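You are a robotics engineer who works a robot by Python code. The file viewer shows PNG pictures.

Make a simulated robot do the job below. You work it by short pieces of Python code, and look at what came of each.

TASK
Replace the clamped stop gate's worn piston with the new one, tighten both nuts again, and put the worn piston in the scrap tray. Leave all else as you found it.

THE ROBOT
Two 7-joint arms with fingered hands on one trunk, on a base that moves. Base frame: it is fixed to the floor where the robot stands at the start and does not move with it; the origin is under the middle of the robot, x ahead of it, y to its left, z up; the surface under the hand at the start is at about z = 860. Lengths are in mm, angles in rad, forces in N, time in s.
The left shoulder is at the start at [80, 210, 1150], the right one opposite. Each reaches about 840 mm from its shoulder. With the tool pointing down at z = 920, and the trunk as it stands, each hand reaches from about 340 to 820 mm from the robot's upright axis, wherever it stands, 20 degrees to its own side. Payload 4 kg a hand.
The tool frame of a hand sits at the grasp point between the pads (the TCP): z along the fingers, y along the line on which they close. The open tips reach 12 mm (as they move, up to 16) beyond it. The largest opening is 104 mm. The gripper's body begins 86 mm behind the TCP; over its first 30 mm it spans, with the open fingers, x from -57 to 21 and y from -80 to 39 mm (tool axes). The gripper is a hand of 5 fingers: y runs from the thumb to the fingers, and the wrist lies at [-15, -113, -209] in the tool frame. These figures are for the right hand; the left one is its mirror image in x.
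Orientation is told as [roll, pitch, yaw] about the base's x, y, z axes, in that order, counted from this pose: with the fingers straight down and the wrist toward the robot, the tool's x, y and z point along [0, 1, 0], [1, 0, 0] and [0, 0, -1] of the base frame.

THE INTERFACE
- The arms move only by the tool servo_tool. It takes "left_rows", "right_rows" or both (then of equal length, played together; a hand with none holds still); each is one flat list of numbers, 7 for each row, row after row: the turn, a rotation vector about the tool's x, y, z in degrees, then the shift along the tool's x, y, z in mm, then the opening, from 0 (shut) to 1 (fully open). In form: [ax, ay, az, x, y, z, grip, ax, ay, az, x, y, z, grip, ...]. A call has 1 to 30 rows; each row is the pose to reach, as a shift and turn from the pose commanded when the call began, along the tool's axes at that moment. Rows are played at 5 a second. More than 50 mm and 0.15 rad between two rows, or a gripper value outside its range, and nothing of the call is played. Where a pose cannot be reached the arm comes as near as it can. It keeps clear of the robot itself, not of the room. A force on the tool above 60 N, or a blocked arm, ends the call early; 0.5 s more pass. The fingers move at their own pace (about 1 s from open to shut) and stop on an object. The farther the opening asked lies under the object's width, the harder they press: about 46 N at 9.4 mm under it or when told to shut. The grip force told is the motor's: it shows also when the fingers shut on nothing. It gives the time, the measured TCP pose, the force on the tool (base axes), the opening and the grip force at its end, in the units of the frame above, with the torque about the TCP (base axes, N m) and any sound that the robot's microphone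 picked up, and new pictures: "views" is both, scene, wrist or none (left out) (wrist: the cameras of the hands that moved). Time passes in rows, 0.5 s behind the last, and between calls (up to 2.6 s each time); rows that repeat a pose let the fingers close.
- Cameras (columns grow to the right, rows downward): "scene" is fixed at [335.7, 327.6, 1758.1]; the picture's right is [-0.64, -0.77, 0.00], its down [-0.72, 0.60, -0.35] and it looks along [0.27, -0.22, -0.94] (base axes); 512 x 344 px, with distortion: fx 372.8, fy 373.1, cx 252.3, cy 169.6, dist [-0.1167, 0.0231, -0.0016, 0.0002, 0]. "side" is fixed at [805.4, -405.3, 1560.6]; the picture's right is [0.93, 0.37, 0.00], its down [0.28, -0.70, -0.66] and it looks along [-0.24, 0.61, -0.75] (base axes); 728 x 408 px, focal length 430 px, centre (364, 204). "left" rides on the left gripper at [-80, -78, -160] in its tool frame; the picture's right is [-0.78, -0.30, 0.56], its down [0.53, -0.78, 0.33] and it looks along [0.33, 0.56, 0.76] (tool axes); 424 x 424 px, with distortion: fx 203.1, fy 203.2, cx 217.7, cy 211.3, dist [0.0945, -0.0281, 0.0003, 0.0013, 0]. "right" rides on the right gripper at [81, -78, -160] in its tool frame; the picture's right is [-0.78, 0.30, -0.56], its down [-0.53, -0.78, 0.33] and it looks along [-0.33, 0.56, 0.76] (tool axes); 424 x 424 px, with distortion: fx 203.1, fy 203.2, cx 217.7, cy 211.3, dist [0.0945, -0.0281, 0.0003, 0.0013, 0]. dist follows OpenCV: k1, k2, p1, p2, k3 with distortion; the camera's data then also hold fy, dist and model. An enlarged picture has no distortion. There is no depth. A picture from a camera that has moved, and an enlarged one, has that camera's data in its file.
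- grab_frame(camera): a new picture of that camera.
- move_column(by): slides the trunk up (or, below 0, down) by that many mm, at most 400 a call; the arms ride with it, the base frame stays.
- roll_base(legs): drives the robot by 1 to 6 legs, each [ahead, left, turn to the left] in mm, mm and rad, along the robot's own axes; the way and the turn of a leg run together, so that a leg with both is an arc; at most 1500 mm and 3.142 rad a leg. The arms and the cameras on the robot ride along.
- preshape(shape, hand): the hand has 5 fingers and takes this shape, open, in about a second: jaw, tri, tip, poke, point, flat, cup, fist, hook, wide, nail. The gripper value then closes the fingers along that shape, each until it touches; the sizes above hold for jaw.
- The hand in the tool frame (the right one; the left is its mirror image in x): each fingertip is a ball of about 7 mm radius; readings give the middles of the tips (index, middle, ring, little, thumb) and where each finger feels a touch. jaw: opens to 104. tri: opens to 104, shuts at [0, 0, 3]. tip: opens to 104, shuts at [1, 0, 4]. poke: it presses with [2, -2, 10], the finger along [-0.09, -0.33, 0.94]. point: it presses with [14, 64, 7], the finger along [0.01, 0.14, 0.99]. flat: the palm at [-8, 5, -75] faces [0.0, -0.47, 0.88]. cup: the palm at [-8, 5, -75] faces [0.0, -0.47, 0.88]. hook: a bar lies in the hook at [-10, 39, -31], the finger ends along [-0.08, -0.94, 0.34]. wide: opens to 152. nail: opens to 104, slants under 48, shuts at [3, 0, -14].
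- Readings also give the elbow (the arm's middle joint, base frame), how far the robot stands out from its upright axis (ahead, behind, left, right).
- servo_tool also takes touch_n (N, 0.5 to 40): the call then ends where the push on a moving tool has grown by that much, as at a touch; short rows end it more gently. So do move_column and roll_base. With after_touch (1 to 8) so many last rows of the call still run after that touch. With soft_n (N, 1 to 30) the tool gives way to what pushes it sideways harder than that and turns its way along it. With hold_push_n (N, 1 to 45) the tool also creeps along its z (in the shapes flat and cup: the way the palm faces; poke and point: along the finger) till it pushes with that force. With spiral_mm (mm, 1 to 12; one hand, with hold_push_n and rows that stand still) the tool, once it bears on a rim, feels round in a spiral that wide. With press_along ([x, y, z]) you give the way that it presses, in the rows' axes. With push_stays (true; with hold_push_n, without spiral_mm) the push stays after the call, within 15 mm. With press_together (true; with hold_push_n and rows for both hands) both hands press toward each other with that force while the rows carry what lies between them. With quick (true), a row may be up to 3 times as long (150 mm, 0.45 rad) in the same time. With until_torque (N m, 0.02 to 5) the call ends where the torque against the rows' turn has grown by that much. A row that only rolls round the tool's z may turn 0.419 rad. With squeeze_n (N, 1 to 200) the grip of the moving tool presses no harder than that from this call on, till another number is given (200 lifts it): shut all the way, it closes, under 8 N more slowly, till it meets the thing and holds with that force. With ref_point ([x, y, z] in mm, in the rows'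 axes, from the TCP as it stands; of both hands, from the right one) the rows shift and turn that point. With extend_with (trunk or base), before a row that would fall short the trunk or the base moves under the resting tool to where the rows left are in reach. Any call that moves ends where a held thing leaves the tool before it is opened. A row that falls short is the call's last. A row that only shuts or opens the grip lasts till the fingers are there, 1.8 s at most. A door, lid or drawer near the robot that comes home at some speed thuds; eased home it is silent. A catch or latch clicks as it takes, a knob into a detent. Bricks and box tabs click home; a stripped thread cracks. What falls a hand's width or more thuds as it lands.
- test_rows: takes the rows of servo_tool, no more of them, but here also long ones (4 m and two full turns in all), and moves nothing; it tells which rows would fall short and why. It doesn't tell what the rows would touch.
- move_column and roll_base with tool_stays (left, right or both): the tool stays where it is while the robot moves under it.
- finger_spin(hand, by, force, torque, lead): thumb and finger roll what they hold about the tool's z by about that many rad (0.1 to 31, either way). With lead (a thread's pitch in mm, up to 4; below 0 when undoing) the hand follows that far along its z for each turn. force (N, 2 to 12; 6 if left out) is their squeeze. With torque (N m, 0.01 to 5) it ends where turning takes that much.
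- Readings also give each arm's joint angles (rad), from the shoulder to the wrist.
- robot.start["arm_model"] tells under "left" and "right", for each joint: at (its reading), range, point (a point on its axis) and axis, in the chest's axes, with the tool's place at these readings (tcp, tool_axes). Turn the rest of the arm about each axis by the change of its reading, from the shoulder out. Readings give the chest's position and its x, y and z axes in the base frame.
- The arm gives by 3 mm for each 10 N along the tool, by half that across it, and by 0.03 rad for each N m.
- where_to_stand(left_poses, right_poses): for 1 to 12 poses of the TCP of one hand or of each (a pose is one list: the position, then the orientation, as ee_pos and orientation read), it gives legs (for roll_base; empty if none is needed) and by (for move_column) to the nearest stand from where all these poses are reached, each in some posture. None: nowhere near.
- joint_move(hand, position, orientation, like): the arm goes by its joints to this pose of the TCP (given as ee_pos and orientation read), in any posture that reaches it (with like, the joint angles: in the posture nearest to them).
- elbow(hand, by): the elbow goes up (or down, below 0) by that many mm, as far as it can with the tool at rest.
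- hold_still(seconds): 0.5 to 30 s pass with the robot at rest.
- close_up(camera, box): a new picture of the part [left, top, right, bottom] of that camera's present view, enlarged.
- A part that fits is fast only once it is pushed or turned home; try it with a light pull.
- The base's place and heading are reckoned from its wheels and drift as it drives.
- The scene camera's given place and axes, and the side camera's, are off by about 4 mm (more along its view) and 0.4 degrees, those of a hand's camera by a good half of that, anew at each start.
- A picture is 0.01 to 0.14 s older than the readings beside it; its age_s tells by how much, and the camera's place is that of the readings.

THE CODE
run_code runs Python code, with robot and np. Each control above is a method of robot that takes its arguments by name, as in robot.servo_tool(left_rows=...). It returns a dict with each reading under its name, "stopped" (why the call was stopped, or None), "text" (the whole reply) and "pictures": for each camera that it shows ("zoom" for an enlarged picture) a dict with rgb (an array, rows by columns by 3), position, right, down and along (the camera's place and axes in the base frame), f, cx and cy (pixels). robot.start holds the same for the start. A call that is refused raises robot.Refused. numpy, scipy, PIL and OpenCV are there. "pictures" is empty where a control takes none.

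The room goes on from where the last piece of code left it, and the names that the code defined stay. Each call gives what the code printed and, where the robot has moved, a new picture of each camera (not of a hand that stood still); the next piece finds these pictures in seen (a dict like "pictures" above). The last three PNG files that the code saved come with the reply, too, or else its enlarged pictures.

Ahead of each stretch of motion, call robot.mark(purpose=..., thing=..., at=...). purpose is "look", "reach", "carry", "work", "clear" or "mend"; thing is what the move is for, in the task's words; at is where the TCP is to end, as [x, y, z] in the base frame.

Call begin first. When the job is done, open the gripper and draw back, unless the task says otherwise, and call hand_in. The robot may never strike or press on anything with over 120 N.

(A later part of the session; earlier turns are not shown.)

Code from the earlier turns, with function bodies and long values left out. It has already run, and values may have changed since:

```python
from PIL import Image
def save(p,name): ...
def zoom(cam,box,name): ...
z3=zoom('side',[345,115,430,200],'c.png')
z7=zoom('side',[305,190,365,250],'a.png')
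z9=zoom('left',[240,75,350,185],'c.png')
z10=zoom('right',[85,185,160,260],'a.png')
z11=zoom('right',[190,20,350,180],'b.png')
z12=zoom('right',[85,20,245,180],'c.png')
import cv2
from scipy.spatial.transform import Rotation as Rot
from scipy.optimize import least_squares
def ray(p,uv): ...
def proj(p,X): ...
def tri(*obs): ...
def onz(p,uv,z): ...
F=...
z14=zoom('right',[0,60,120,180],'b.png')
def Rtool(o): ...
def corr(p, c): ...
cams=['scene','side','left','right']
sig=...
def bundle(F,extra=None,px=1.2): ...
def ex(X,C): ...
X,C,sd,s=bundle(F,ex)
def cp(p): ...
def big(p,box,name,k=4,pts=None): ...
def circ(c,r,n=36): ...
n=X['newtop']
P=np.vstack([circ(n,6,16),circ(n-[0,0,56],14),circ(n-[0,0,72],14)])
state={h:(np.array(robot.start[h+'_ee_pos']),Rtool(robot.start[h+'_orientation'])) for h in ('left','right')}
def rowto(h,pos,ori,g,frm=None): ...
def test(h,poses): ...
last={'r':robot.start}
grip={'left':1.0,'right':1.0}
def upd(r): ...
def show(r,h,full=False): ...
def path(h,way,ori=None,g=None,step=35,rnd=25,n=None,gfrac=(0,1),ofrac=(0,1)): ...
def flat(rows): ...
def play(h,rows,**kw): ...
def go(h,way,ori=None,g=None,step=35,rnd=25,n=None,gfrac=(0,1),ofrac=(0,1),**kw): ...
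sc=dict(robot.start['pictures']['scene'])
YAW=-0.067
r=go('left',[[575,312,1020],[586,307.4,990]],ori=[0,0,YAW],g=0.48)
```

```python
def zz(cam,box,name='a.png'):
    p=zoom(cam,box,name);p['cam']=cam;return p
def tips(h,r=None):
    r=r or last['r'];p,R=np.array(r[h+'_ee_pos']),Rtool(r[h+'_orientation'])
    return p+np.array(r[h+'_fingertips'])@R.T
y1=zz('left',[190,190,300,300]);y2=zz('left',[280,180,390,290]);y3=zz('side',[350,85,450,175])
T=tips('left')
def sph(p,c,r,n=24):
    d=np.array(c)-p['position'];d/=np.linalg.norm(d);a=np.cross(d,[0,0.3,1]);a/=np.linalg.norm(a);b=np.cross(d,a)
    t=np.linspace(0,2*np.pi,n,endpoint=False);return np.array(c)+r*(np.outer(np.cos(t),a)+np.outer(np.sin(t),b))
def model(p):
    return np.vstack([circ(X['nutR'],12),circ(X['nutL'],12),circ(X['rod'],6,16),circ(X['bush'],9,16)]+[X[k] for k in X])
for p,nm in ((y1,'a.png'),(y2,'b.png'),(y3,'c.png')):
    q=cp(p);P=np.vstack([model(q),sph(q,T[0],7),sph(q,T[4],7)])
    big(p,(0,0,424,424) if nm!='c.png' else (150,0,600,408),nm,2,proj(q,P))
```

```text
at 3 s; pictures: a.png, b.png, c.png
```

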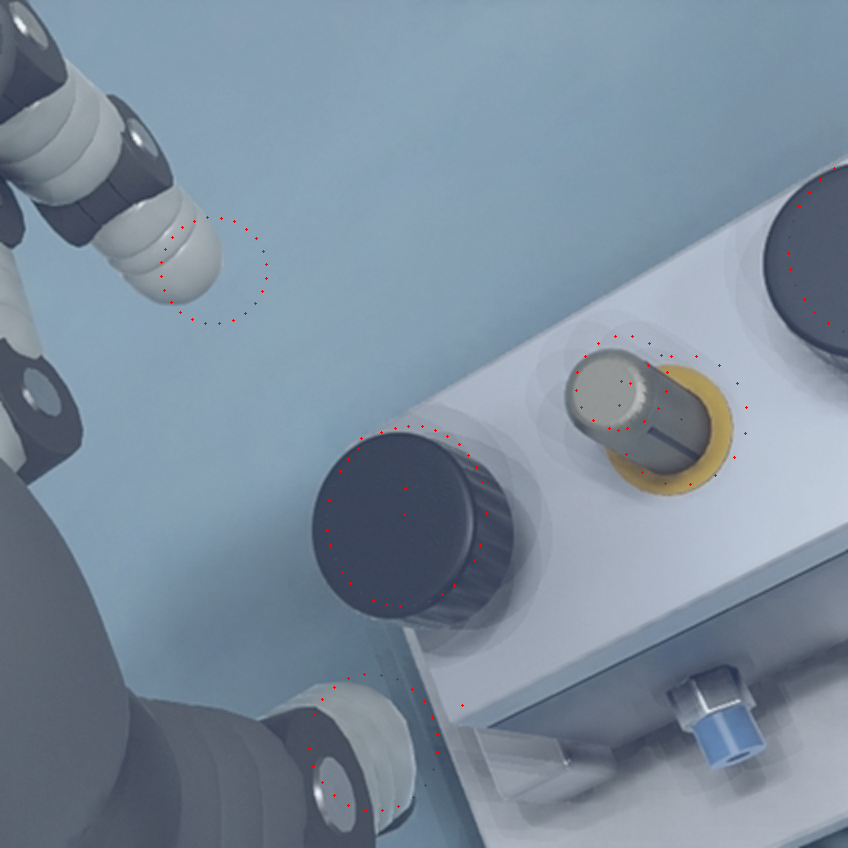

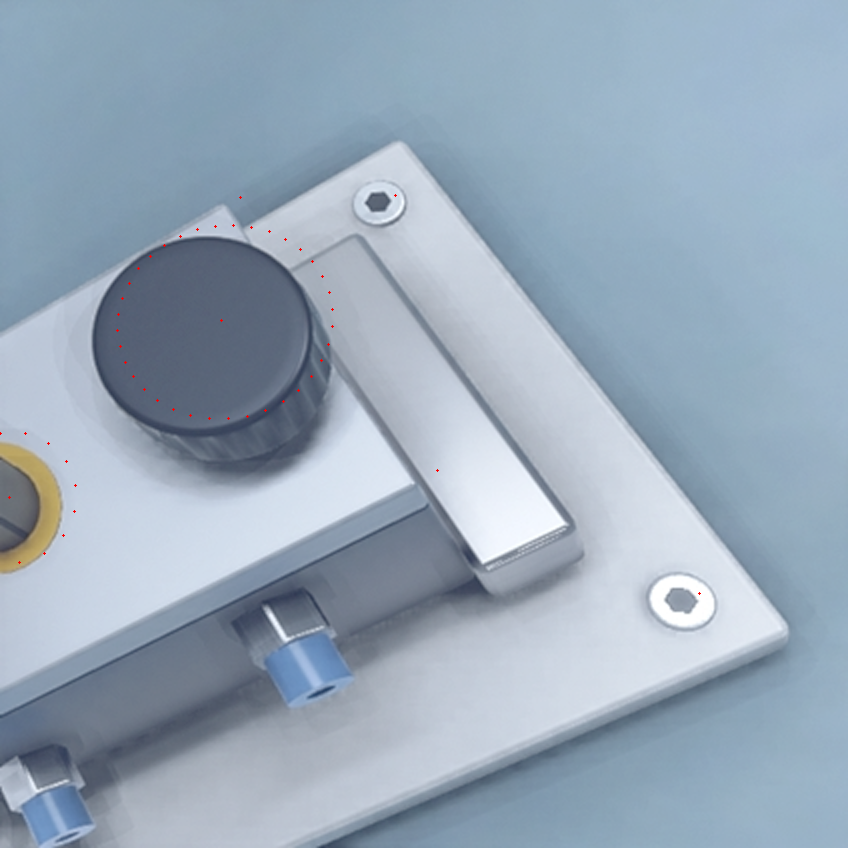

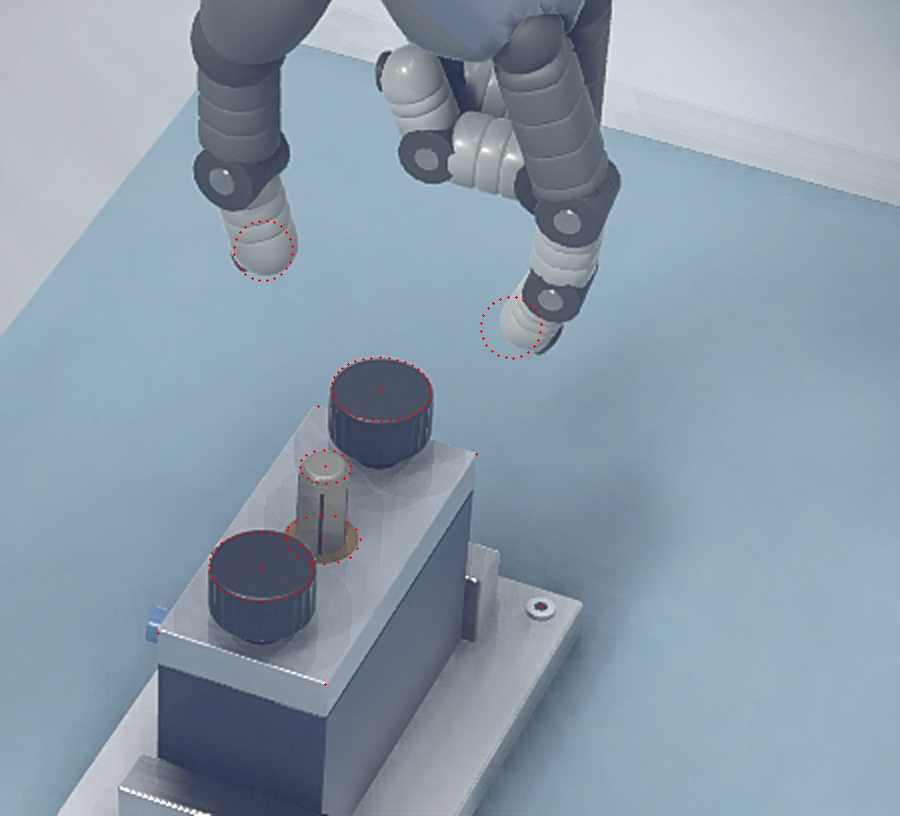

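```python
r=robot.grab_frame(camera='left');print(r.keys());print(r['text'])
def h2(u,v,k=2,l=0,t=0): return ((u+.5)/k-.5+l,(v+.5)/k-.5+t)
F['nutL'].append((y1,h2(392,525)));F['rod'].append((y1,h2(606,391)));F['bush'].append((y1,h2(670,429)));F['covNL'].append((y1,h2(450,722)))
F['nutR'].append((y2,h2(203,336)));F['scrFR'].append((y2,h2(378,202)));F['scrNR'].append((y2,h2(681,600)));F['covFR'].append((y2,h2(224,205)));F['covNR'].append((y2,h2(420,482)))
z9['pose']='L0';y1['pose']=y2['pose']='L1'
for z in (z10,z11,z12,z14): z['pose']='R0'
def bundle(F,extra=None,px=1.2):
    ks=list(F);X0=np.array([tri(*F[k])[0] if len(F[k])>1 else X[k] for k in ks])
    poses=sorted({p['pose'] for k in ks for p,_ in F[k] if 'pose' in p});ps=np.array([.4,.4,.4,.002,.002,.002]);m=24+6*len(poses)
    def unpack(x):
        C={c:x[6*i:6*i+6]*np.array(sig[c]) for i,c in enumerate(cams)}
        C.update({c:x[24+6*i:30+6*i]*ps for i,c in enumerate(poses)})
        return dict(zip(ks,x[m:].reshape(-1,3))),C
    def res(x):
        X,C=unpack(x);r=list(x[:m]);cache={}
        for k in ks:
            for p,uv in F[k]:
                if id(p) not in cache: cache[id(p)]=corr(p,C[p['cam']]+C.get(p.get('pose'),0))
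                r+=list((proj(cache[id(p)],X[k])[0]-np.array(uv))/px)
        if extra: r+=list(extra(X,C))
        return np.array(r)
    s=least_squares(res,np.r_[np.zeros(m),X0.ravel()],loss='soft_l1',f_scale=2.5)
    X1,C=unpack(s.x)
    cov=np.linalg.inv(s.jac.T@s.jac);sd=np.sqrt(np.diag(cov))[m:].reshape(-1,3)
    return X1,C,dict(zip(ks,sd)),s
def cp(p): return corr(p,C[p['cam']]+C.get(p.get('pose'),0))
X,C,sd,s=bundle(F,ex)
for k in X: print(k,X[k],sd[k])
print(s.x[:42].reshape(-1,6),np.sqrt(np.mean(s.fun**2)))
print('index',tri((cp(y1),h2(172,255)),(cp(y3),h2(526,322,2,150,0))),T[0])
print('thumb',tri((cp(y1),h2(352,748)),(cp(y3),h2(266,245,2,150,0))),T[4])
```

```text
dict_keys(['stopped', 'text', 'taken', 'pictures'])
taken
scrFR [615.15 204.92 875.74] [1.81 1.47 2.43]
scrNR [543.24 209.75 875.63] [1.67 1.45 2.42]
scrNL [551.82 341.84 875.67] [1.83 1.7  2.44]
scrFL [623.89 336.79 875.7 ] [1.93 1.72 2.44]
nutR [580.5  237.74 957.37] [1.67 1.43 2.15]
nutL [585.29 308.02 957.45] [1.71 1.56 2.15]
rod [583.52 273.21 960.  ] [1.69 1.49 2.16]
bush [583.58 273.14 937.41] [1.69 1.49 2.19]
covNR [558.93 228.43 937.15] [1.64 1.43 2.18]
covNL [565.1  320.12 937.39] [1.7  1.6  2.18]
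covFR [601.67 226.2  937.41] [1.72 1.43 2.18]
covFL [607.96 316.92 937.36] [1.83 1.68 2.19]
newtop [540.19  75.67 939.91] [1.57 1.34 2.12]
cardNL [512.73 106.73 866.98] [1.62 1.4  2.45]
cardNR [509.05  47.81 867.13] [1.62 1.44 2.44]
cardFR [567.95  43.87 867.  ] [1.69 1.45 2.43]
cardFL [571.69 103.18 867.05] [1.7  1.41 2.43]
trayFL [650.56 -46.56 897.61] [1.9  1.74 2.5 ]
trayFR [ 641.58 -192.34  897.4 ] [1.92 2.05 2.5 ]
trayNL [547.6  -39.15 897.26] [1.74 1.69 2.49]
[[-0.42 -0.03  0.97 -1.24 -0.65 -0.13]
 [-0.55  0.16  0.05 -0.64 -1.12  0.05]
 [-0.03 -0.27  0.41 -0.79 -0.35 -0.4 ]
 [ 0.08 -0.06 -0.77 -0.02  0.3  -0.21]
 [-0.43  0.29  0.26 -0.84 -1.14 -0.59]
 [ 0.42 -0.35 -0.2   0.29  0.85  0.31]
 [ 0.02 -0.01 -0.1  -0.01  0.2  -0.14]] 0.5188153226198435
index (array([620.09, 307.76, 988.42]), array([0.44, 0.44])) [616.97 306.56 985.12]
thumb (array([553.57, 310.94, 989.15]), array([0.25, 0.25])) [553.5  310.63 986.87]
at 3 s; pictures: none, as the robot has not moved
```

```python
robot.mark(purpose='reach',thing='left nut',at=[585.3,308,953])
r=go('left',[[585.3,308,953]],ori=[0,0,YAW],g=0.36,n=4);show(r,'left')
y4=zz('left',[190,190,300,300]);y5=zz('side',[360,105,430,165]);y4['pose']='L2'
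T=tips('left');print(T)
for p,nm in ((y4,'a.png'),(y5,'b.png')):
    q=corr(p,C[p['cam']]);P=np.vstack([model(q),sph(q,T[0],7),sph(q,T[4],7)])
    big(p,(0,0,424,424) if nm=='a.png' else (150,0,600,408),nm,2,proj(q,P))
```

```text
t 5.3 stopped: None
   ee_pos [584.1, 306.8, 954.0];   orientation [0.004, 0.005, -0.071];   wrist_force [0.0, 0.3, -0.3];   torque [-0.02, 0.01, -0.01];   finger_gap 37.6;   grip_force 0.1;
   | left_fingertips: [[0.6, 25.9, 4.5], [8.8, -3.8, -46.6], [25.4, -7.2, -54.9], [35.7, -8.4, -62.3], [0.5, -27.1, 2.7]]
   | left joints allow a turn about the tool's z of: [1.92, -2.443]
[[ 609.96  305.58  949.37]
 [ 581.15  315.64 1000.65]
 [ 578.98  332.41 1009.04]
 [ 578.55  342.73 1016.48]
 [ 557.09  309.23  951.44]]
at 5 s; pictures: scene, left, side, a.png, b.png
```

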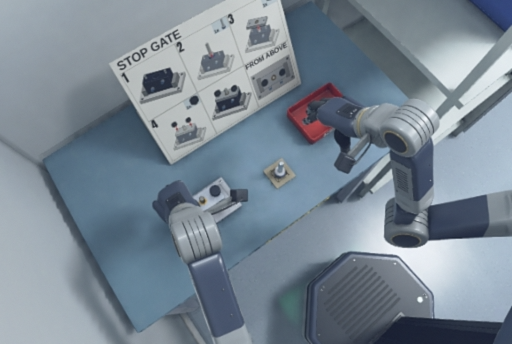

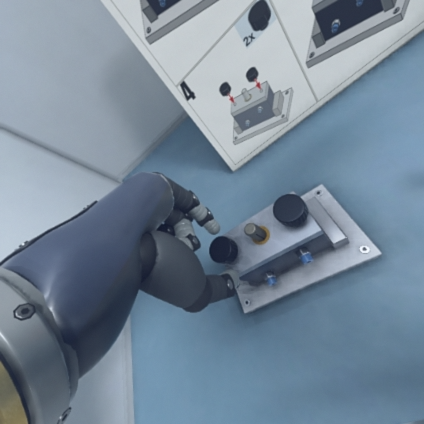

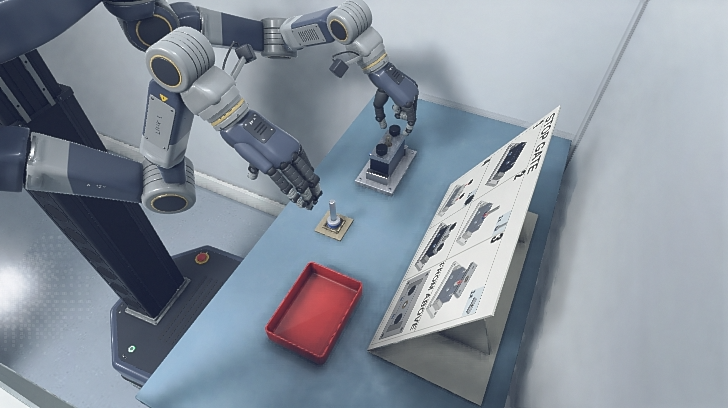

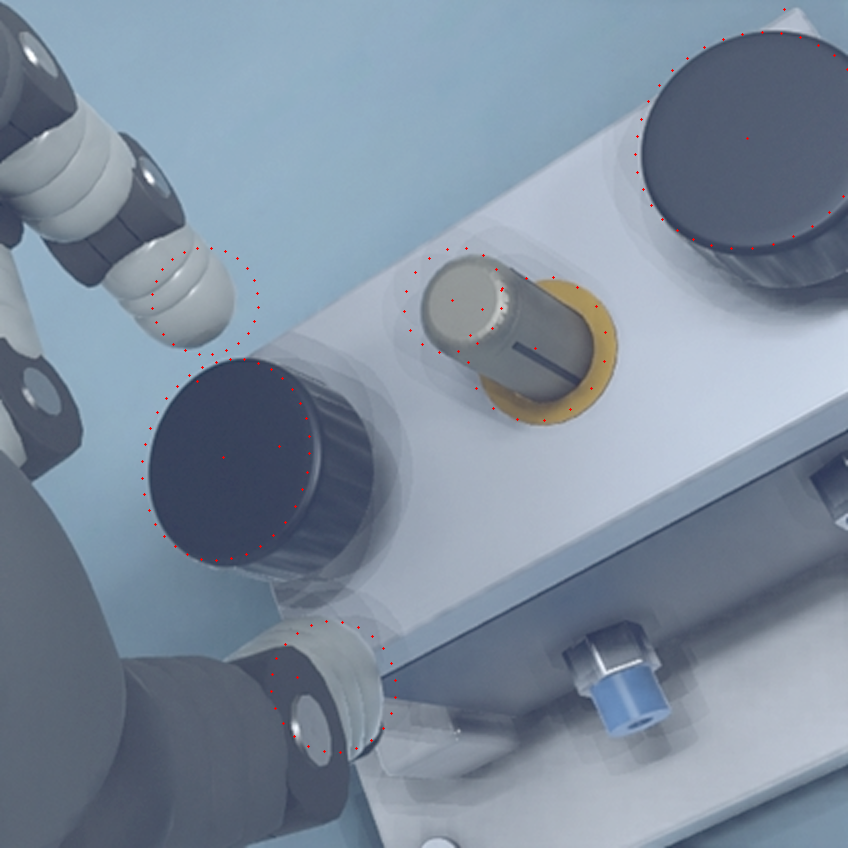

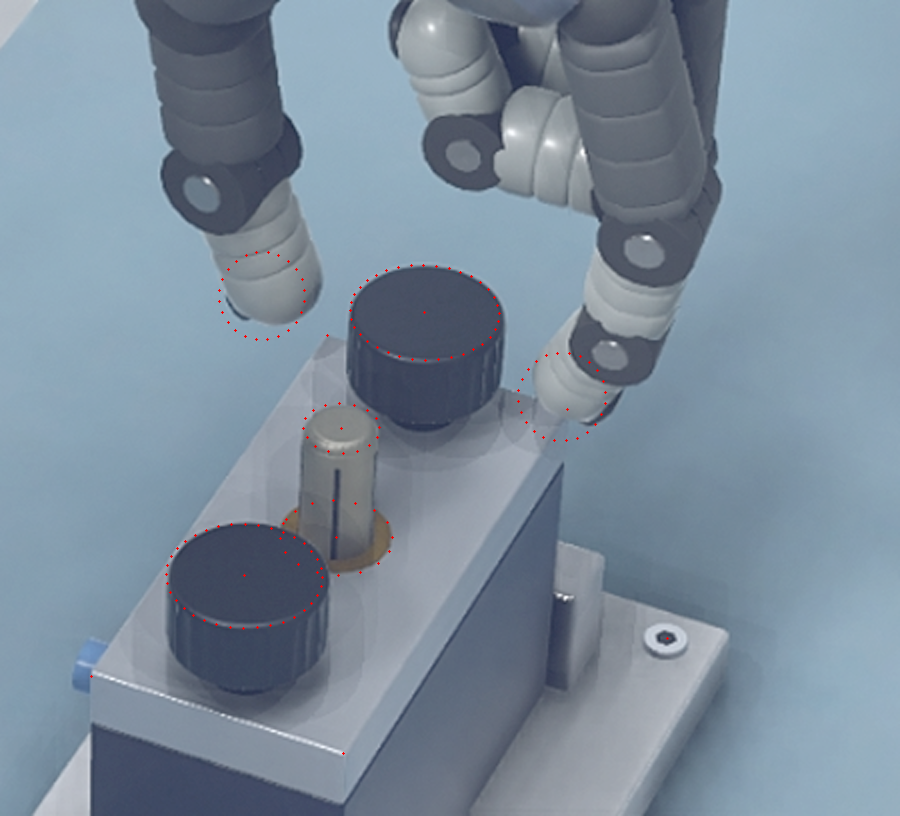

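```python
F['nutL'].append((y4,h2(235,463)));F['rod'].append((y4,h2(466,302)));F['bush'].append((y4,h2(549,352)));F['nutR'].append((y4,h2(762,142)));F['covFR'].append((y4,h2(797,8)))
X,C,sd,s=bundle(F,ex)
for k in ('nutL','nutR','rod','bush'): print(k,X[k],sd[k])
print(s.x[:48].reshape(-1,6),np.sqrt(np.mean(s.fun**2)))
a=tri((cp(y4),h2(187,300)),(cp(y5),h2(571,386,2,150,0)));b=tri((cp(y4),h2(322,690)),(cp(y5),h2(277,283,2,150,0)))
print('index',a,T[0]);print('thumb',b,T[4]);print((a[0]+b[0])/2-X['nutL'])
```

```text
nutL [584.83 307.78 957.3 ] [1.68 1.56 2.12]
nutR [580.06 237.54 957.22] [1.64 1.41 2.12]
rod [583.13 272.91 959.91] [1.66 1.47 2.13]
bush [583.11 272.85 937.26] [1.67 1.48 2.16]
[[-0.4   0.01  1.   -1.26 -0.55 -0.15]
 [-0.59  0.18  0.06 -0.66 -1.21  0.11]
 [-0.23 -0.26  0.51 -0.77 -0.13 -0.19]
 [ 0.11  0.11 -0.8  -0.16  0.29 -0.24]
 [-0.22  0.31  0.18 -0.82 -0.65 -0.45]
 [ 1.15 -0.14 -0.53  0.06  1.74  0.11]
 [-0.94 -0.23  0.41  0.23 -0.94  0.21]
 [ 0.03  0.03 -0.1  -0.11  0.19 -0.16]] 0.5265296560984989
index (array([610.9 , 307.33, 951.  ]), array([0.79, 0.79])) [609.96 305.58 949.37]
thumb (array([558.11, 311.53, 952.19]), array([0.27, 0.27])) [557.09 309.23 951.44]
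[-0.32  1.66 -5.71]
at 5 s; pictures: none, as the robot has not moved
```

```python
robot.mark(purpose='work',thing='left nut',at=[584.5,307,960])
r=upd(robot.finger_spin(hand='left',by=-31,lead=-1.0,force=8,torque=1.5));show(r,'left')
y6=zz('left',[190,190,300,300],'a.png');y7=zz('side',[360,105,430,165],'b.png')
```

```text
t 70.2 stopped: None
   ee_pos [585.9, 307.8, 954.7];   orientation [0.005, 0.006, 0.98];   wrist_force [-0.8, -0.5, 0.0];   torque [-0.01, -0.01, 0.01];   finger_gap 28.9;   grip_force 0.0;
   | left_mean force: [0.11, 0.12, -0.19]
   | left_fingertips: [[0.1, 22.0, 4.6], [7.9, -4.0, -47.6], [25.4, -7.0, -55.6], [35.7, -8.4, -62.3], [0.1, -22.7, 3.1]]
   | right_mean force: [0.01, 0.01, -0.01]
   | fingers rolled: -9.425
   | strokes: 7
at 70 s; pictures: scene, left, side, a.png, b.png
```

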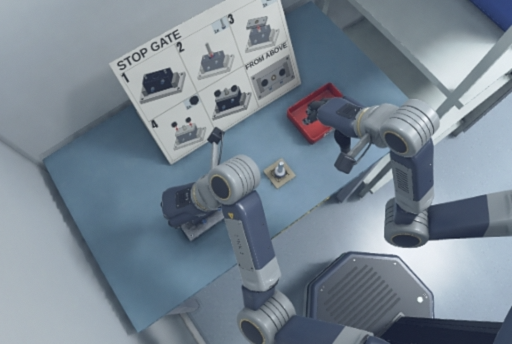

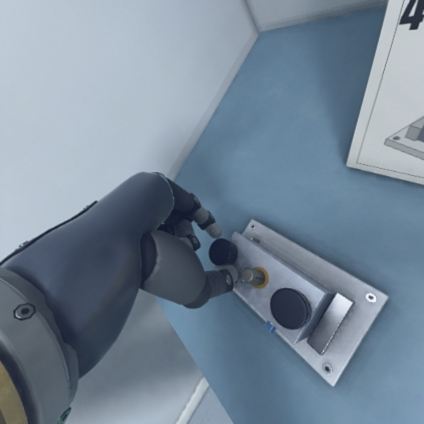

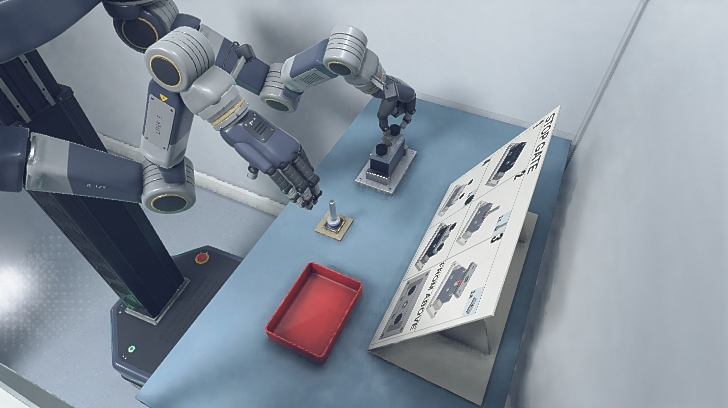

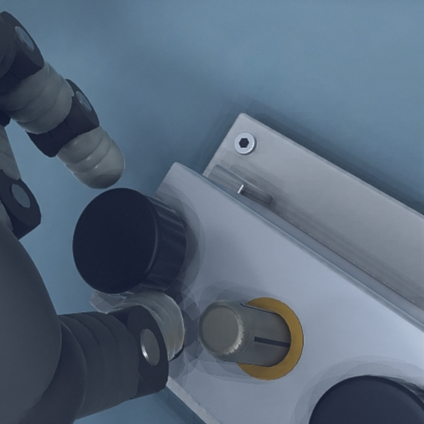

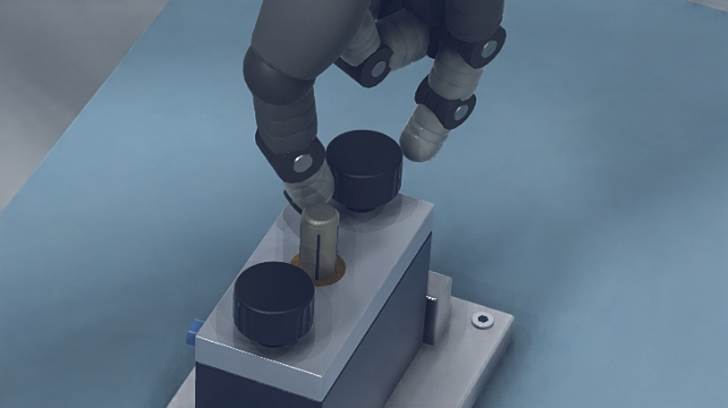

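```python
print(last['r']['text'])
y8=zz('left',[275,275,395,395],'a.png');y6['pose']=y8['pose']='L3'
for p,nm in ((y6,'a.png'),(y8,'b.png')):
    q=corr(p,C[p['cam']]);big(p,(0,0,424,424),nm,2,proj(q,model(q)))
```

```text
clock: 70.2
left_ee_pos: [585.9, 307.8, 954.7]
left_orientation: [0.005, 0.006, 0.98]
left_wrist_force: [-0.8, -0.5, 0.0]
left_mean force: [0.11, 0.12, -0.19]
left_torque: [-0.01, -0.01, 0.01]
left_finger_gap: 28.9
left_grip_force: 0.0
left_shape: tip
left_fingertips: [[0.1, 22.0, 4.6], [7.9, -4.0, -47.6], [25.4, -7.0, -55.6], [35.7, -8.4, -62.3], [0.1, -22.7, 3.1]]
left_joint angles: [0.424, 1.005, -0.634, 1.422, -0.017, -1.962, 1.019]
left_elbow: [300.2, 321.2, 975.7]
right_ee_pos: [494.2, -3.7, 1041.5]
right_orientation: [-0.004, 0.002, 0.0]
right_wrist_force: [0.1, 0.0, -0.7]
right_mean force: [0.01, 0.01, -0.01]
right_torque: [-0.02, -0.04, 0.0]
right_finger_gap: 103.6
right_grip_force: 0.0
right_shape: jaw
right_fingertips: [[5.8, 58.2, 3.2], [-10.8, 58.2, 4.4], [-28.3, 59.4, -0.1], [-42.5, 57.5, -19.6], [0.6, -59.2, 0.8]]
right_joint angles: [-0.777, 1.033, 0.264, 1.691, -0.628, -2.016, 0.096]
right_elbow: [252.9, -34.5, 977.8]
trunk travel left (down, up): [-525.0, 315.0]
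robot x, y, heading: [-1.9, 1.9, -0.002]
stands out: [626.0, 270.0, 392.0, 300.0]
chest position: [3.1, 1.4, 1150.6]
chest axes: [[1.0, 0.0, -0.0029], [0.0, 1.0, -0.0011], [0.0029, 0.0011, 1.0]]
fingers rolled: -9.425
strokes: 7
at 70 s; pictures: a.png, b.png
```

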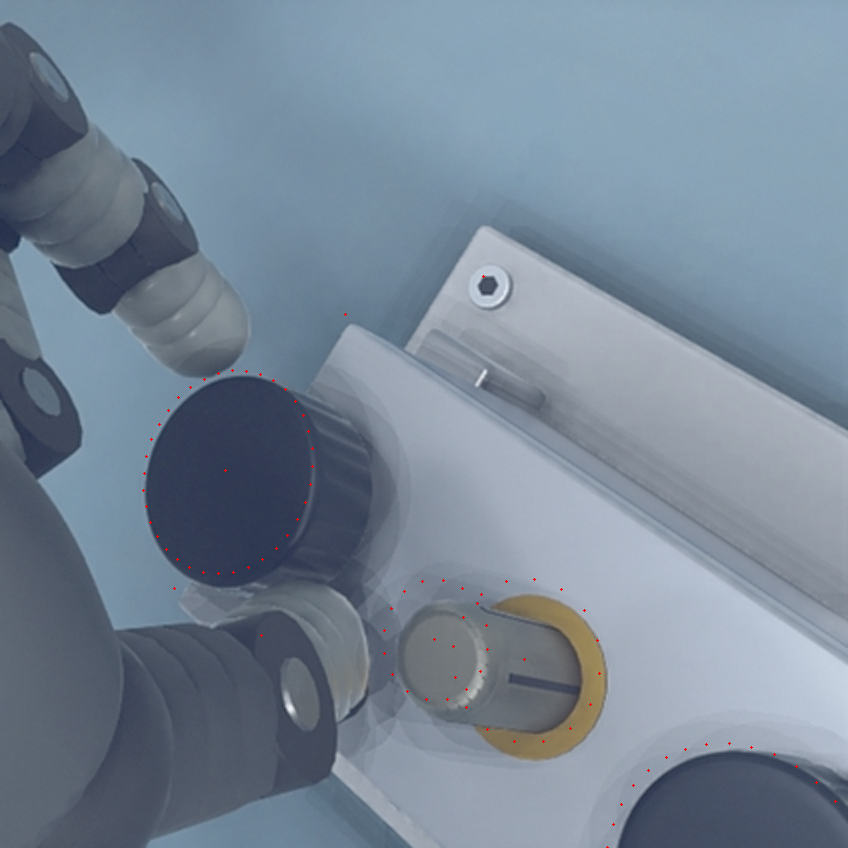

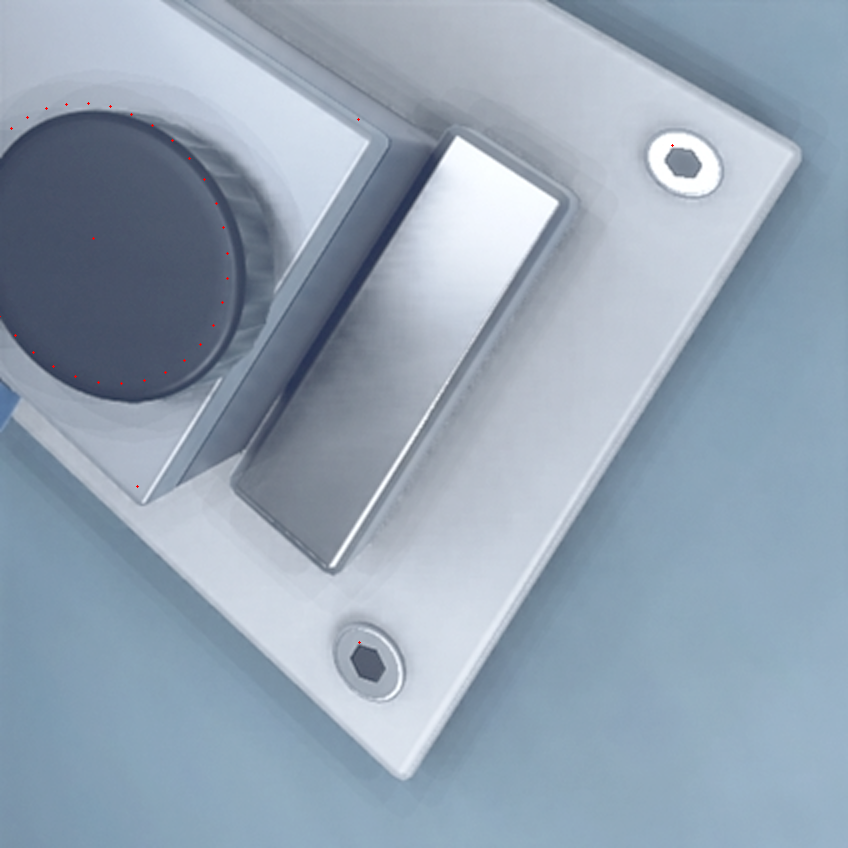

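```python
F['rod'].append((y6,h2(443,660)));F['bush'].append((y6,h2(533,677)));F['scrFL'].append((y6,h2(488,286)));F['covFL'].append((y6,h2(351,324)))
F['scrFR'].append((y8,h2(683,162)));F['scrNR'].append((y8,h2(368,663)));F['covNR'].append((y8,h2(143,503)));F['covFR'].append((y8,h2(371,135)))
X,C,sd,s=bundle(F,ex)
for k in ('nutL','nutR','rod','bush','newtop','cardNL'): print(k,X[k],sd[k])
print(s.x[:54].reshape(-1,6),np.sqrt(np.mean(s.fun**2)))
grip['left']=0.31
robot.mark(purpose='work',thing='left nut',at=[585,307.5,959])
p=state['left'][0]
r=go('left',[[585.2,307.5,954.7]],ori=[0,0,YAW],g=0.31,n=5) if False else None
# pure roll about the tool's z, back to square
n=5;rows=[[0,0,np.degrees(1.047)*(0.5*t+0.5*(3*t*t-2*t**3)),0,0,0,0.31] for t in np.arange(1,n+1)/n]
r=play('left',rows);show(r,'left')
r=upd(robot.finger_spin(hand='left',by=-31,lead=-1.0,force=6));show(r,'left')
y9=zz('left',[190,190,300,300],'a.png');y10=zz('side',[360,105,430,165],'b.png')
```

```text
nutL [585.35 306.41 957.24] [0.72 0.67 1.85]
nutR [580.58 236.27 957.17] [0.72 0.68 1.84]
rod [583.53 271.47 959.94] [0.68 0.64 1.82]
bush [583.57 271.43 937.22] [0.69 0.65 1.85]
newtop [540.21  74.35 939.92] [0.81 0.97 1.81]
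cardNL [512.76 105.33 867.07] [0.84 0.96 2.03]
[[-0.34 -0.15  1.21 -1.13 -0.45 -0.05]
 [-0.59  0.33  0.05 -0.76 -1.21  0.24]
 [ 0.15 -0.9   0.58 -0.62  0.05 -0.26]
 [ 0.49  0.15 -0.59 -0.29  0.5  -0.19]
 [-0.13  0.33  0.26 -0.85 -0.55 -0.3 ]
 [ 1.28 -0.   -0.44 -0.06  2.01  0.16]
 [-0.69 -0.17  0.4   0.15 -0.75  0.12]
 [-0.31 -0.36 -0.14  0.31 -0.28 -0.15]
 [ 0.11  0.03 -0.08 -0.19  0.33 -0.13]] 0.5377379923070107
t 71.6 stopped: None
   ee_pos [585.4, 308.0, 955.5];   orientation [0.0, 0.005, -0.07];   wrist_force [-0.2, 0.1, 0.4];   torque [0.01, 0.01, 0.02];   finger_gap 31.8;   grip_force 0.0;
   | left_fingertips: [[0.1, 22.4, 5.0], [7.2, -4.3, -46.8], [25.3, -6.5, -54.3], [35.7, -8.4, -62.3], [-0.2, -23.7, 2.9]]
   | left joints allow a turn about the tool's z of: [1.745, -2.443]
t 138.4 stopped: None
   ee_pos [583.8, 306.7, 957.0];   orientation [0.01, 0.003, 2.026];   wrist_force [0.5, 0.0, 0.0];   torque [-0.01, -0.05, -0.01];   finger_gap 24.6;   grip_force 0.0;
   | left_mean force: [0.05, 0.07, 0.03]
   | left_fingertips: [[0.7, 20.9, 4.6], [8.3, -4.0, -48.0], [24.9, -7.0, -56.4], [35.7, -8.4, -62.3], [-0.5, -21.8, 2.2]]
   | right_mean force: [-0.14, -0.09, -0.11]
   | fingers rolled: -14.661
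   | strokes: 6
at 138 s; pictures: scene, left, side, a.png, b.png
```

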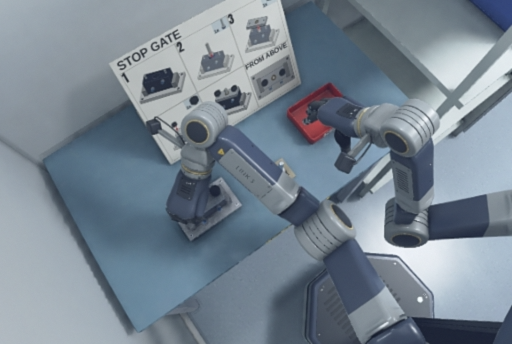

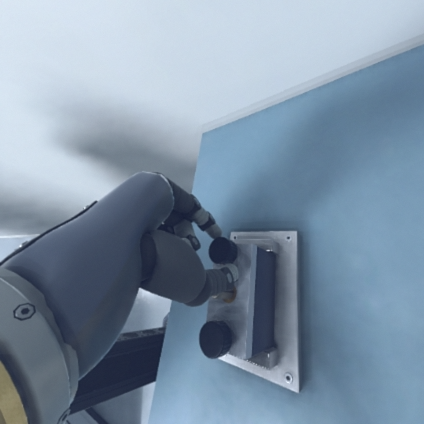

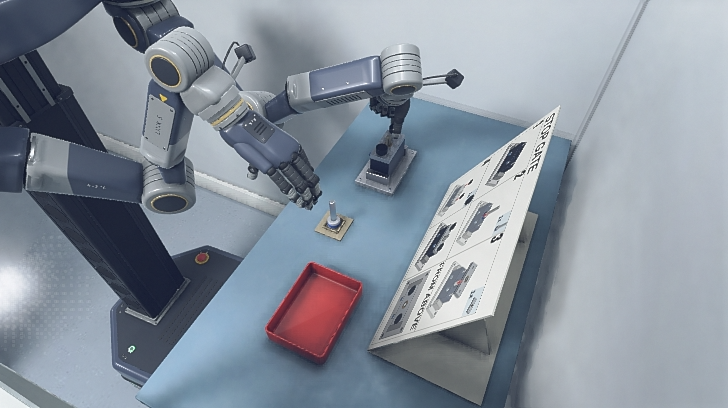

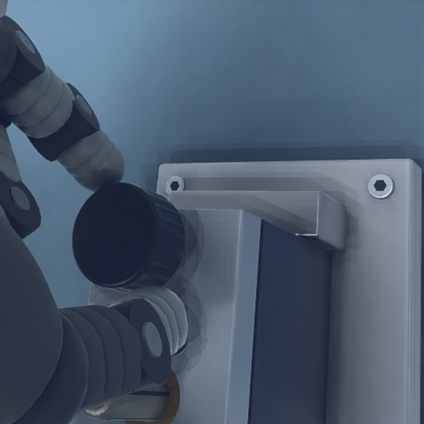

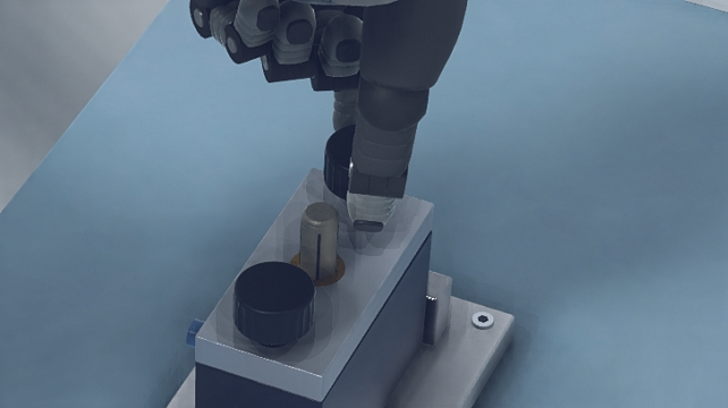

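```python
robot.mark(purpose='work',thing='left nut',at=[585,307,960])
r=upd(robot.finger_spin(hand='left',by=-31,lead=-1.0,force=6));show(r,'left')
y11=zz('left',[190,190,300,300],'a.png');y12=zz('side',[360,105,430,165],'b.png')
```

```text
t 156.0 stopped: it has come off its thread and is still held
   ee_pos [586.6, 307.1, 962.6];   orientation [0.009, 0.003, 2.022];   wrist_force [-0.4, 0.5, -0.3];   torque [0.01, -0.02, 0.02];   finger_gap 19.6;   grip_force 6.3;
   | left_fingertips: [[-0.3, 17.8, 3.8], [8.0, -1.7, -58.8], [25.2, -4.9, -66.1], [37.5, -6.5, -71.1], [0.8, -16.6, 2.8]]
   | left_touch: [[0.0, 12.9, 3.4], -, -, -, [-1.2, -11.9, 1.9]]
   | fingers rolled: -3.142
   | strokes: 2
   | stopped: it has come off its thread and is still held
at 156 s; pictures: scene, left, side, a.png, b.png
```

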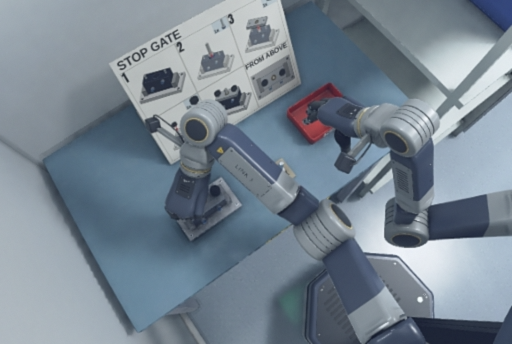

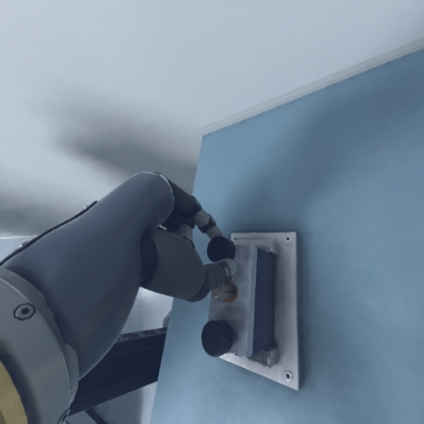

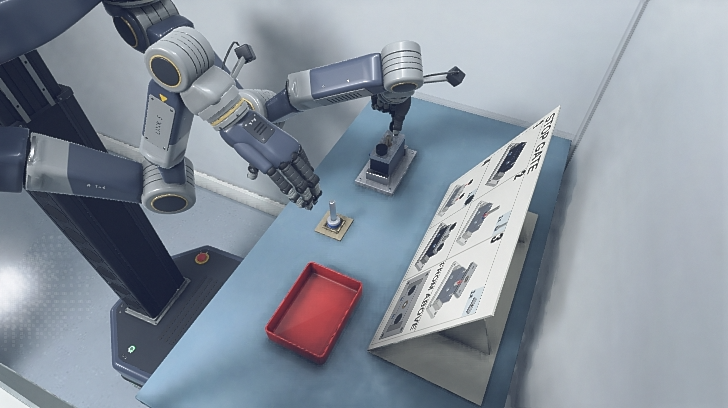

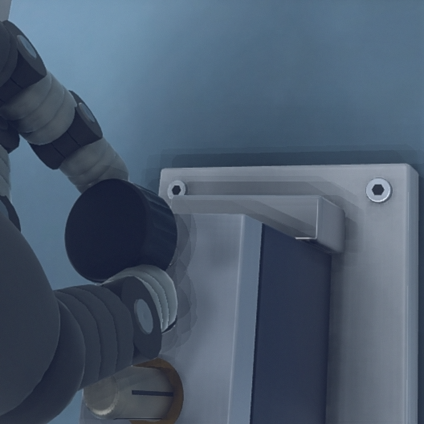

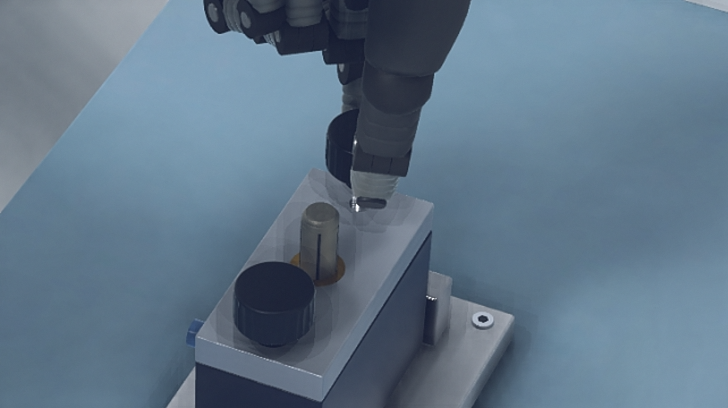

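```python
grip['left']=0.0
p=state['left'][0]
PK1=np.array([580,388.])
robot.mark(purpose='carry',thing='left nut',at=[580,388,878])
r=go('left',[p+[0,0,24],[*PK1,p[2]+20],[*PK1,888]],ori=[0.005,0.003,0.2],g=0,rnd=40,ofrac=(0.03,0.95),squeeze_n=8);show(r,'left')
y13=zz('left',[170,190,280,300],'a.png');y14=zz('side',[360,95,450,185],'b.png')
```

```text
t 160.9 stopped: None
   ee_pos [578.8, 387.9, 886.8];   orientation [0.005, 0.002, 0.204];   wrist_force [0.7, -0.6, -0.6];   torque [-0.01, -0.03, 0.0];   finger_gap 19.4;   grip_force 8.2;
   | left_fingertips: [[-0.3, 17.8, 3.8], [8.0, -1.7, -58.8], [25.2, -4.9, -66.1], [37.5, -6.5, -71.1], [0.8, -16.6, 2.8]]
   | left_touch: [[0.4, 13.0, 3.0], -, -, -, [0.5, -9.7, 2.6]]
   | left joints allow a turn about the tool's z of: [1.745, -2.269]
at 161 s; pictures: scene, left, side, a.png, b.png
```

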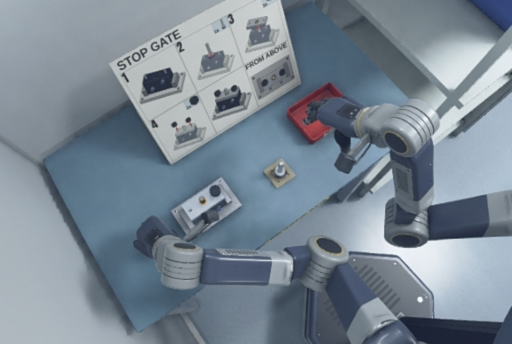

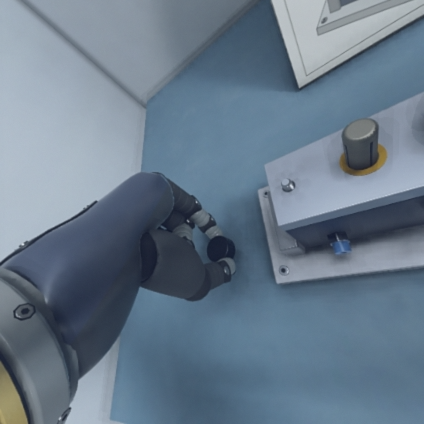

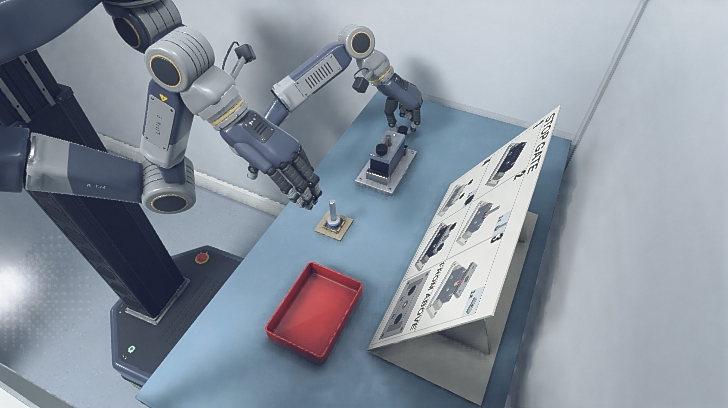

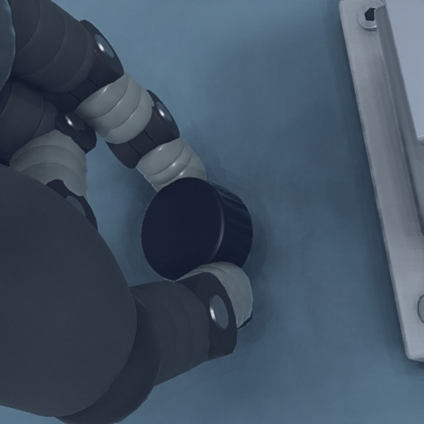

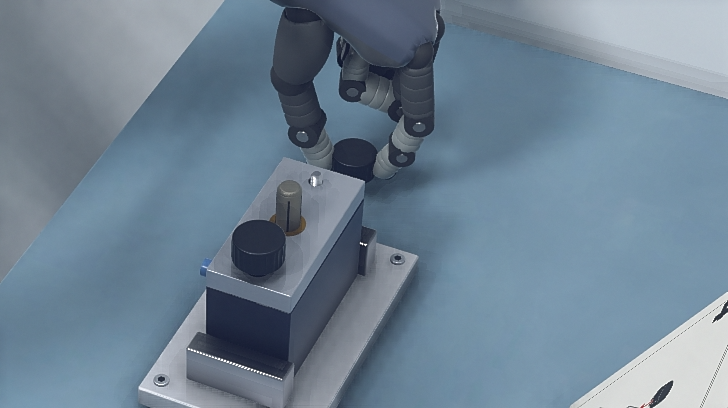

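```python
y15=zz('left',[250,150,350,250],'a.png');y15['pose']='L4';y16=zz('left',[320,100,410,190],'b.png');y16['pose']='L4'
def down(h,d,stp,g=None,**kw):
    n=int(np.ceil(abs(d)/stp));p,R=state[h];g=grip[h] if g is None else g
    rows=[[0,0,0]+list(R.T@np.array([0,0,-d*(i+1)/n]))+[g] for i in range(n)]
    return play(h,rows,**kw)
r=down('left',13,1.6,touch_n=2);show(r,'left')
```

```text
t 163.2 stopped: stopped in row 9 (left hand): the force on the tool changed by as much as was asked; the commanded pose now lies on the row's line, as far along as the tool got
   ee_pos [579.7, 385.9, 877.5];   orientation [0.005, 0.001, 0.204];   wrist_force [-0.9, -0.4, 0.7];   torque [0.02, -0.01, -0.02];   finger_gap 19.4;   grip_force 8.1;
   | left_fingertips: [[-0.3, 17.8, 3.8], [8.0, -1.7, -58.8], [25.2, -4.9, -66.1], [37.5, -6.5, -71.1], [0.8, -16.6, 2.8]]
   | left_touch: [[0.5, 12.7, 2.6], -, -, -, [0.6, -10.5, 2.9]]
   | left joints allow a turn about the tool's z of: [1.745, -2.269]
   | stopped in row 9 (left hand): the force on the tool changed by as much as was asked; the commanded pose now lies on the row's line, as far along as the tool got
at 163 s; pictures: scene, left, side, a.png, b.png
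```

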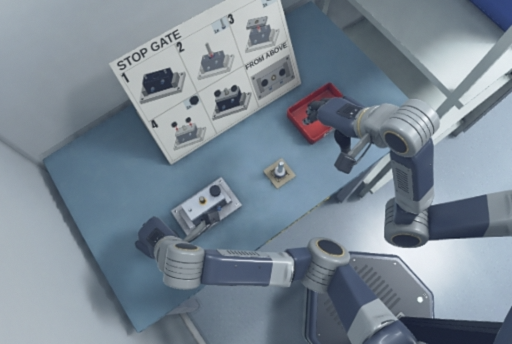

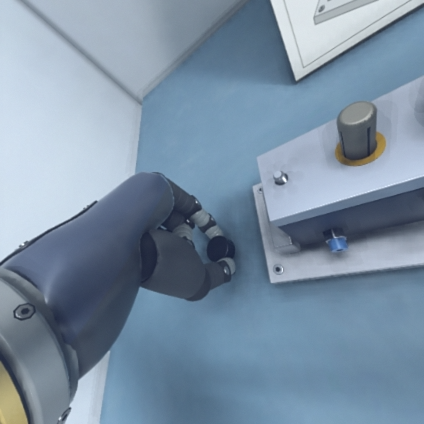

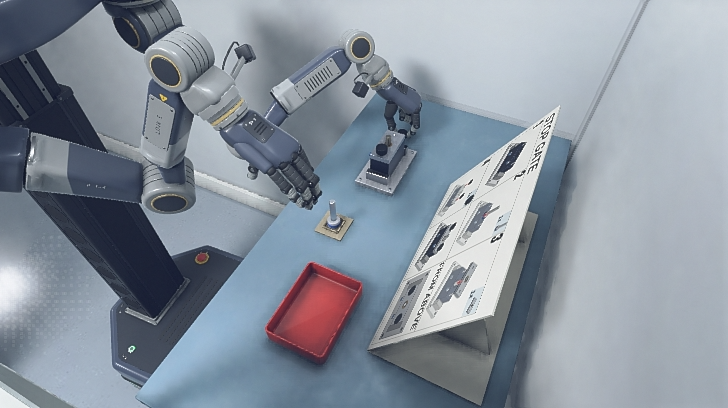

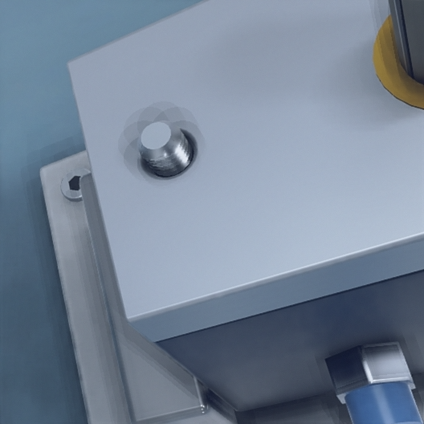

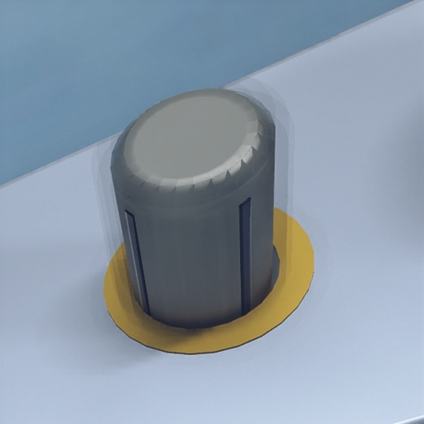

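```python
parkL=(state['left'][0].copy(),list(last['r']['left_orientation']))
F['covFL'].append((y15,(68,63)));F['covNL'].append((y15,(129,319)));F['rod'].append((y16,(191,136)));F['bush'].append((y16,(209,278)))
X,C,sd,s=bundle(F,ex)
for k in ('nutL','nutR','rod','bush','newtop','cardNL','covNL','covFL','covNR','covFR'): print(k,X[k],sd[k])
print(s.x[:60].reshape(-1,6),np.sqrt(np.mean(s.fun**2)))
print('hole',onz(cp(y15),(169,151),X['bush'][2]),[onz(cp(y15),(155,135),X['bush'][2]+d) for d in (4,5,6,7)])
print(test('left',[[580,388,985,0,0,0],[580.6,236.3,985,0,0,-1.15],[580.6,236.3,954,0,0,-1.15],[580.6,236.3,954,0,0,-0.5],[580.6,236.3,954,0,0,0.2],[580.6,236.3,954,0,0,0.9]]))
```

```text
nutL [585.37 306.63 956.51] [0.71 0.66 1.83]
nutR [580.63 236.12 956.42] [0.72 0.67 1.82]
rod [583.76 271.7  959.29] [0.67 0.64 1.77]
bush [583.47 271.47 936.18] [0.68 0.64 1.81]
newtop [540.18  73.75 939.06] [0.81 0.93 1.79]
cardNL [512.63 104.8  865.94] [0.84 0.92 1.99]
covNL [565.17 318.52 936.22] [0.69 0.65 1.83]
covFL [608.16 315.96 936.01] [0.71 0.66 1.83]
covNR [559.06 226.98 936.03] [0.7  0.68 1.81]
covFR [602.13 224.47 936.24] [0.71 0.68 1.81]
[[-0.28 -0.16  0.87 -1.15 -0.43 -0.17]
 [-0.55  0.56 -0.38 -0.82 -1.25  0.16]
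 [ 0.46 -1.11  0.39 -0.87 -0.38 -0.19]
 [ 0.63  0.43 -0.58 -0.36  0.52 -0.3 ]
 [-0.13  0.69  0.21 -1.6  -0.36 -0.29]
 [ 1.05  0.34 -0.25 -0.39  1.9   0.12]
 [-0.93  0.29  0.47 -0.31 -0.85  0.22]
 [-0.38 -0.27  0.26  0.24 -0.5  -0.22]
 [ 0.53 -1.46 -0.65  1.46 -0.11  0.04]
 [ 0.14  0.1  -0.08 -0.24  0.34 -0.2 ]] 0.6001737915837007
hole [586.3  306.54 936.18] [array([587.11, 307.  , 940.18]), array([586.49, 306.87, 941.18]), array([585.87, 306.73, 942.18]), array([585.25, 306.59, 943.18])]
every row is in reach
left fingertips at the last pose, as now bent (base frame): [[591.0, 251.0, 949.0], [572.0, 241.0, 1012.0], [558.0, 250.0, 1019.0], [547.0, 256.0, 1024.0], [570.0, 225.0, 950.0]]
at 163 s; pictures: scene, side
```

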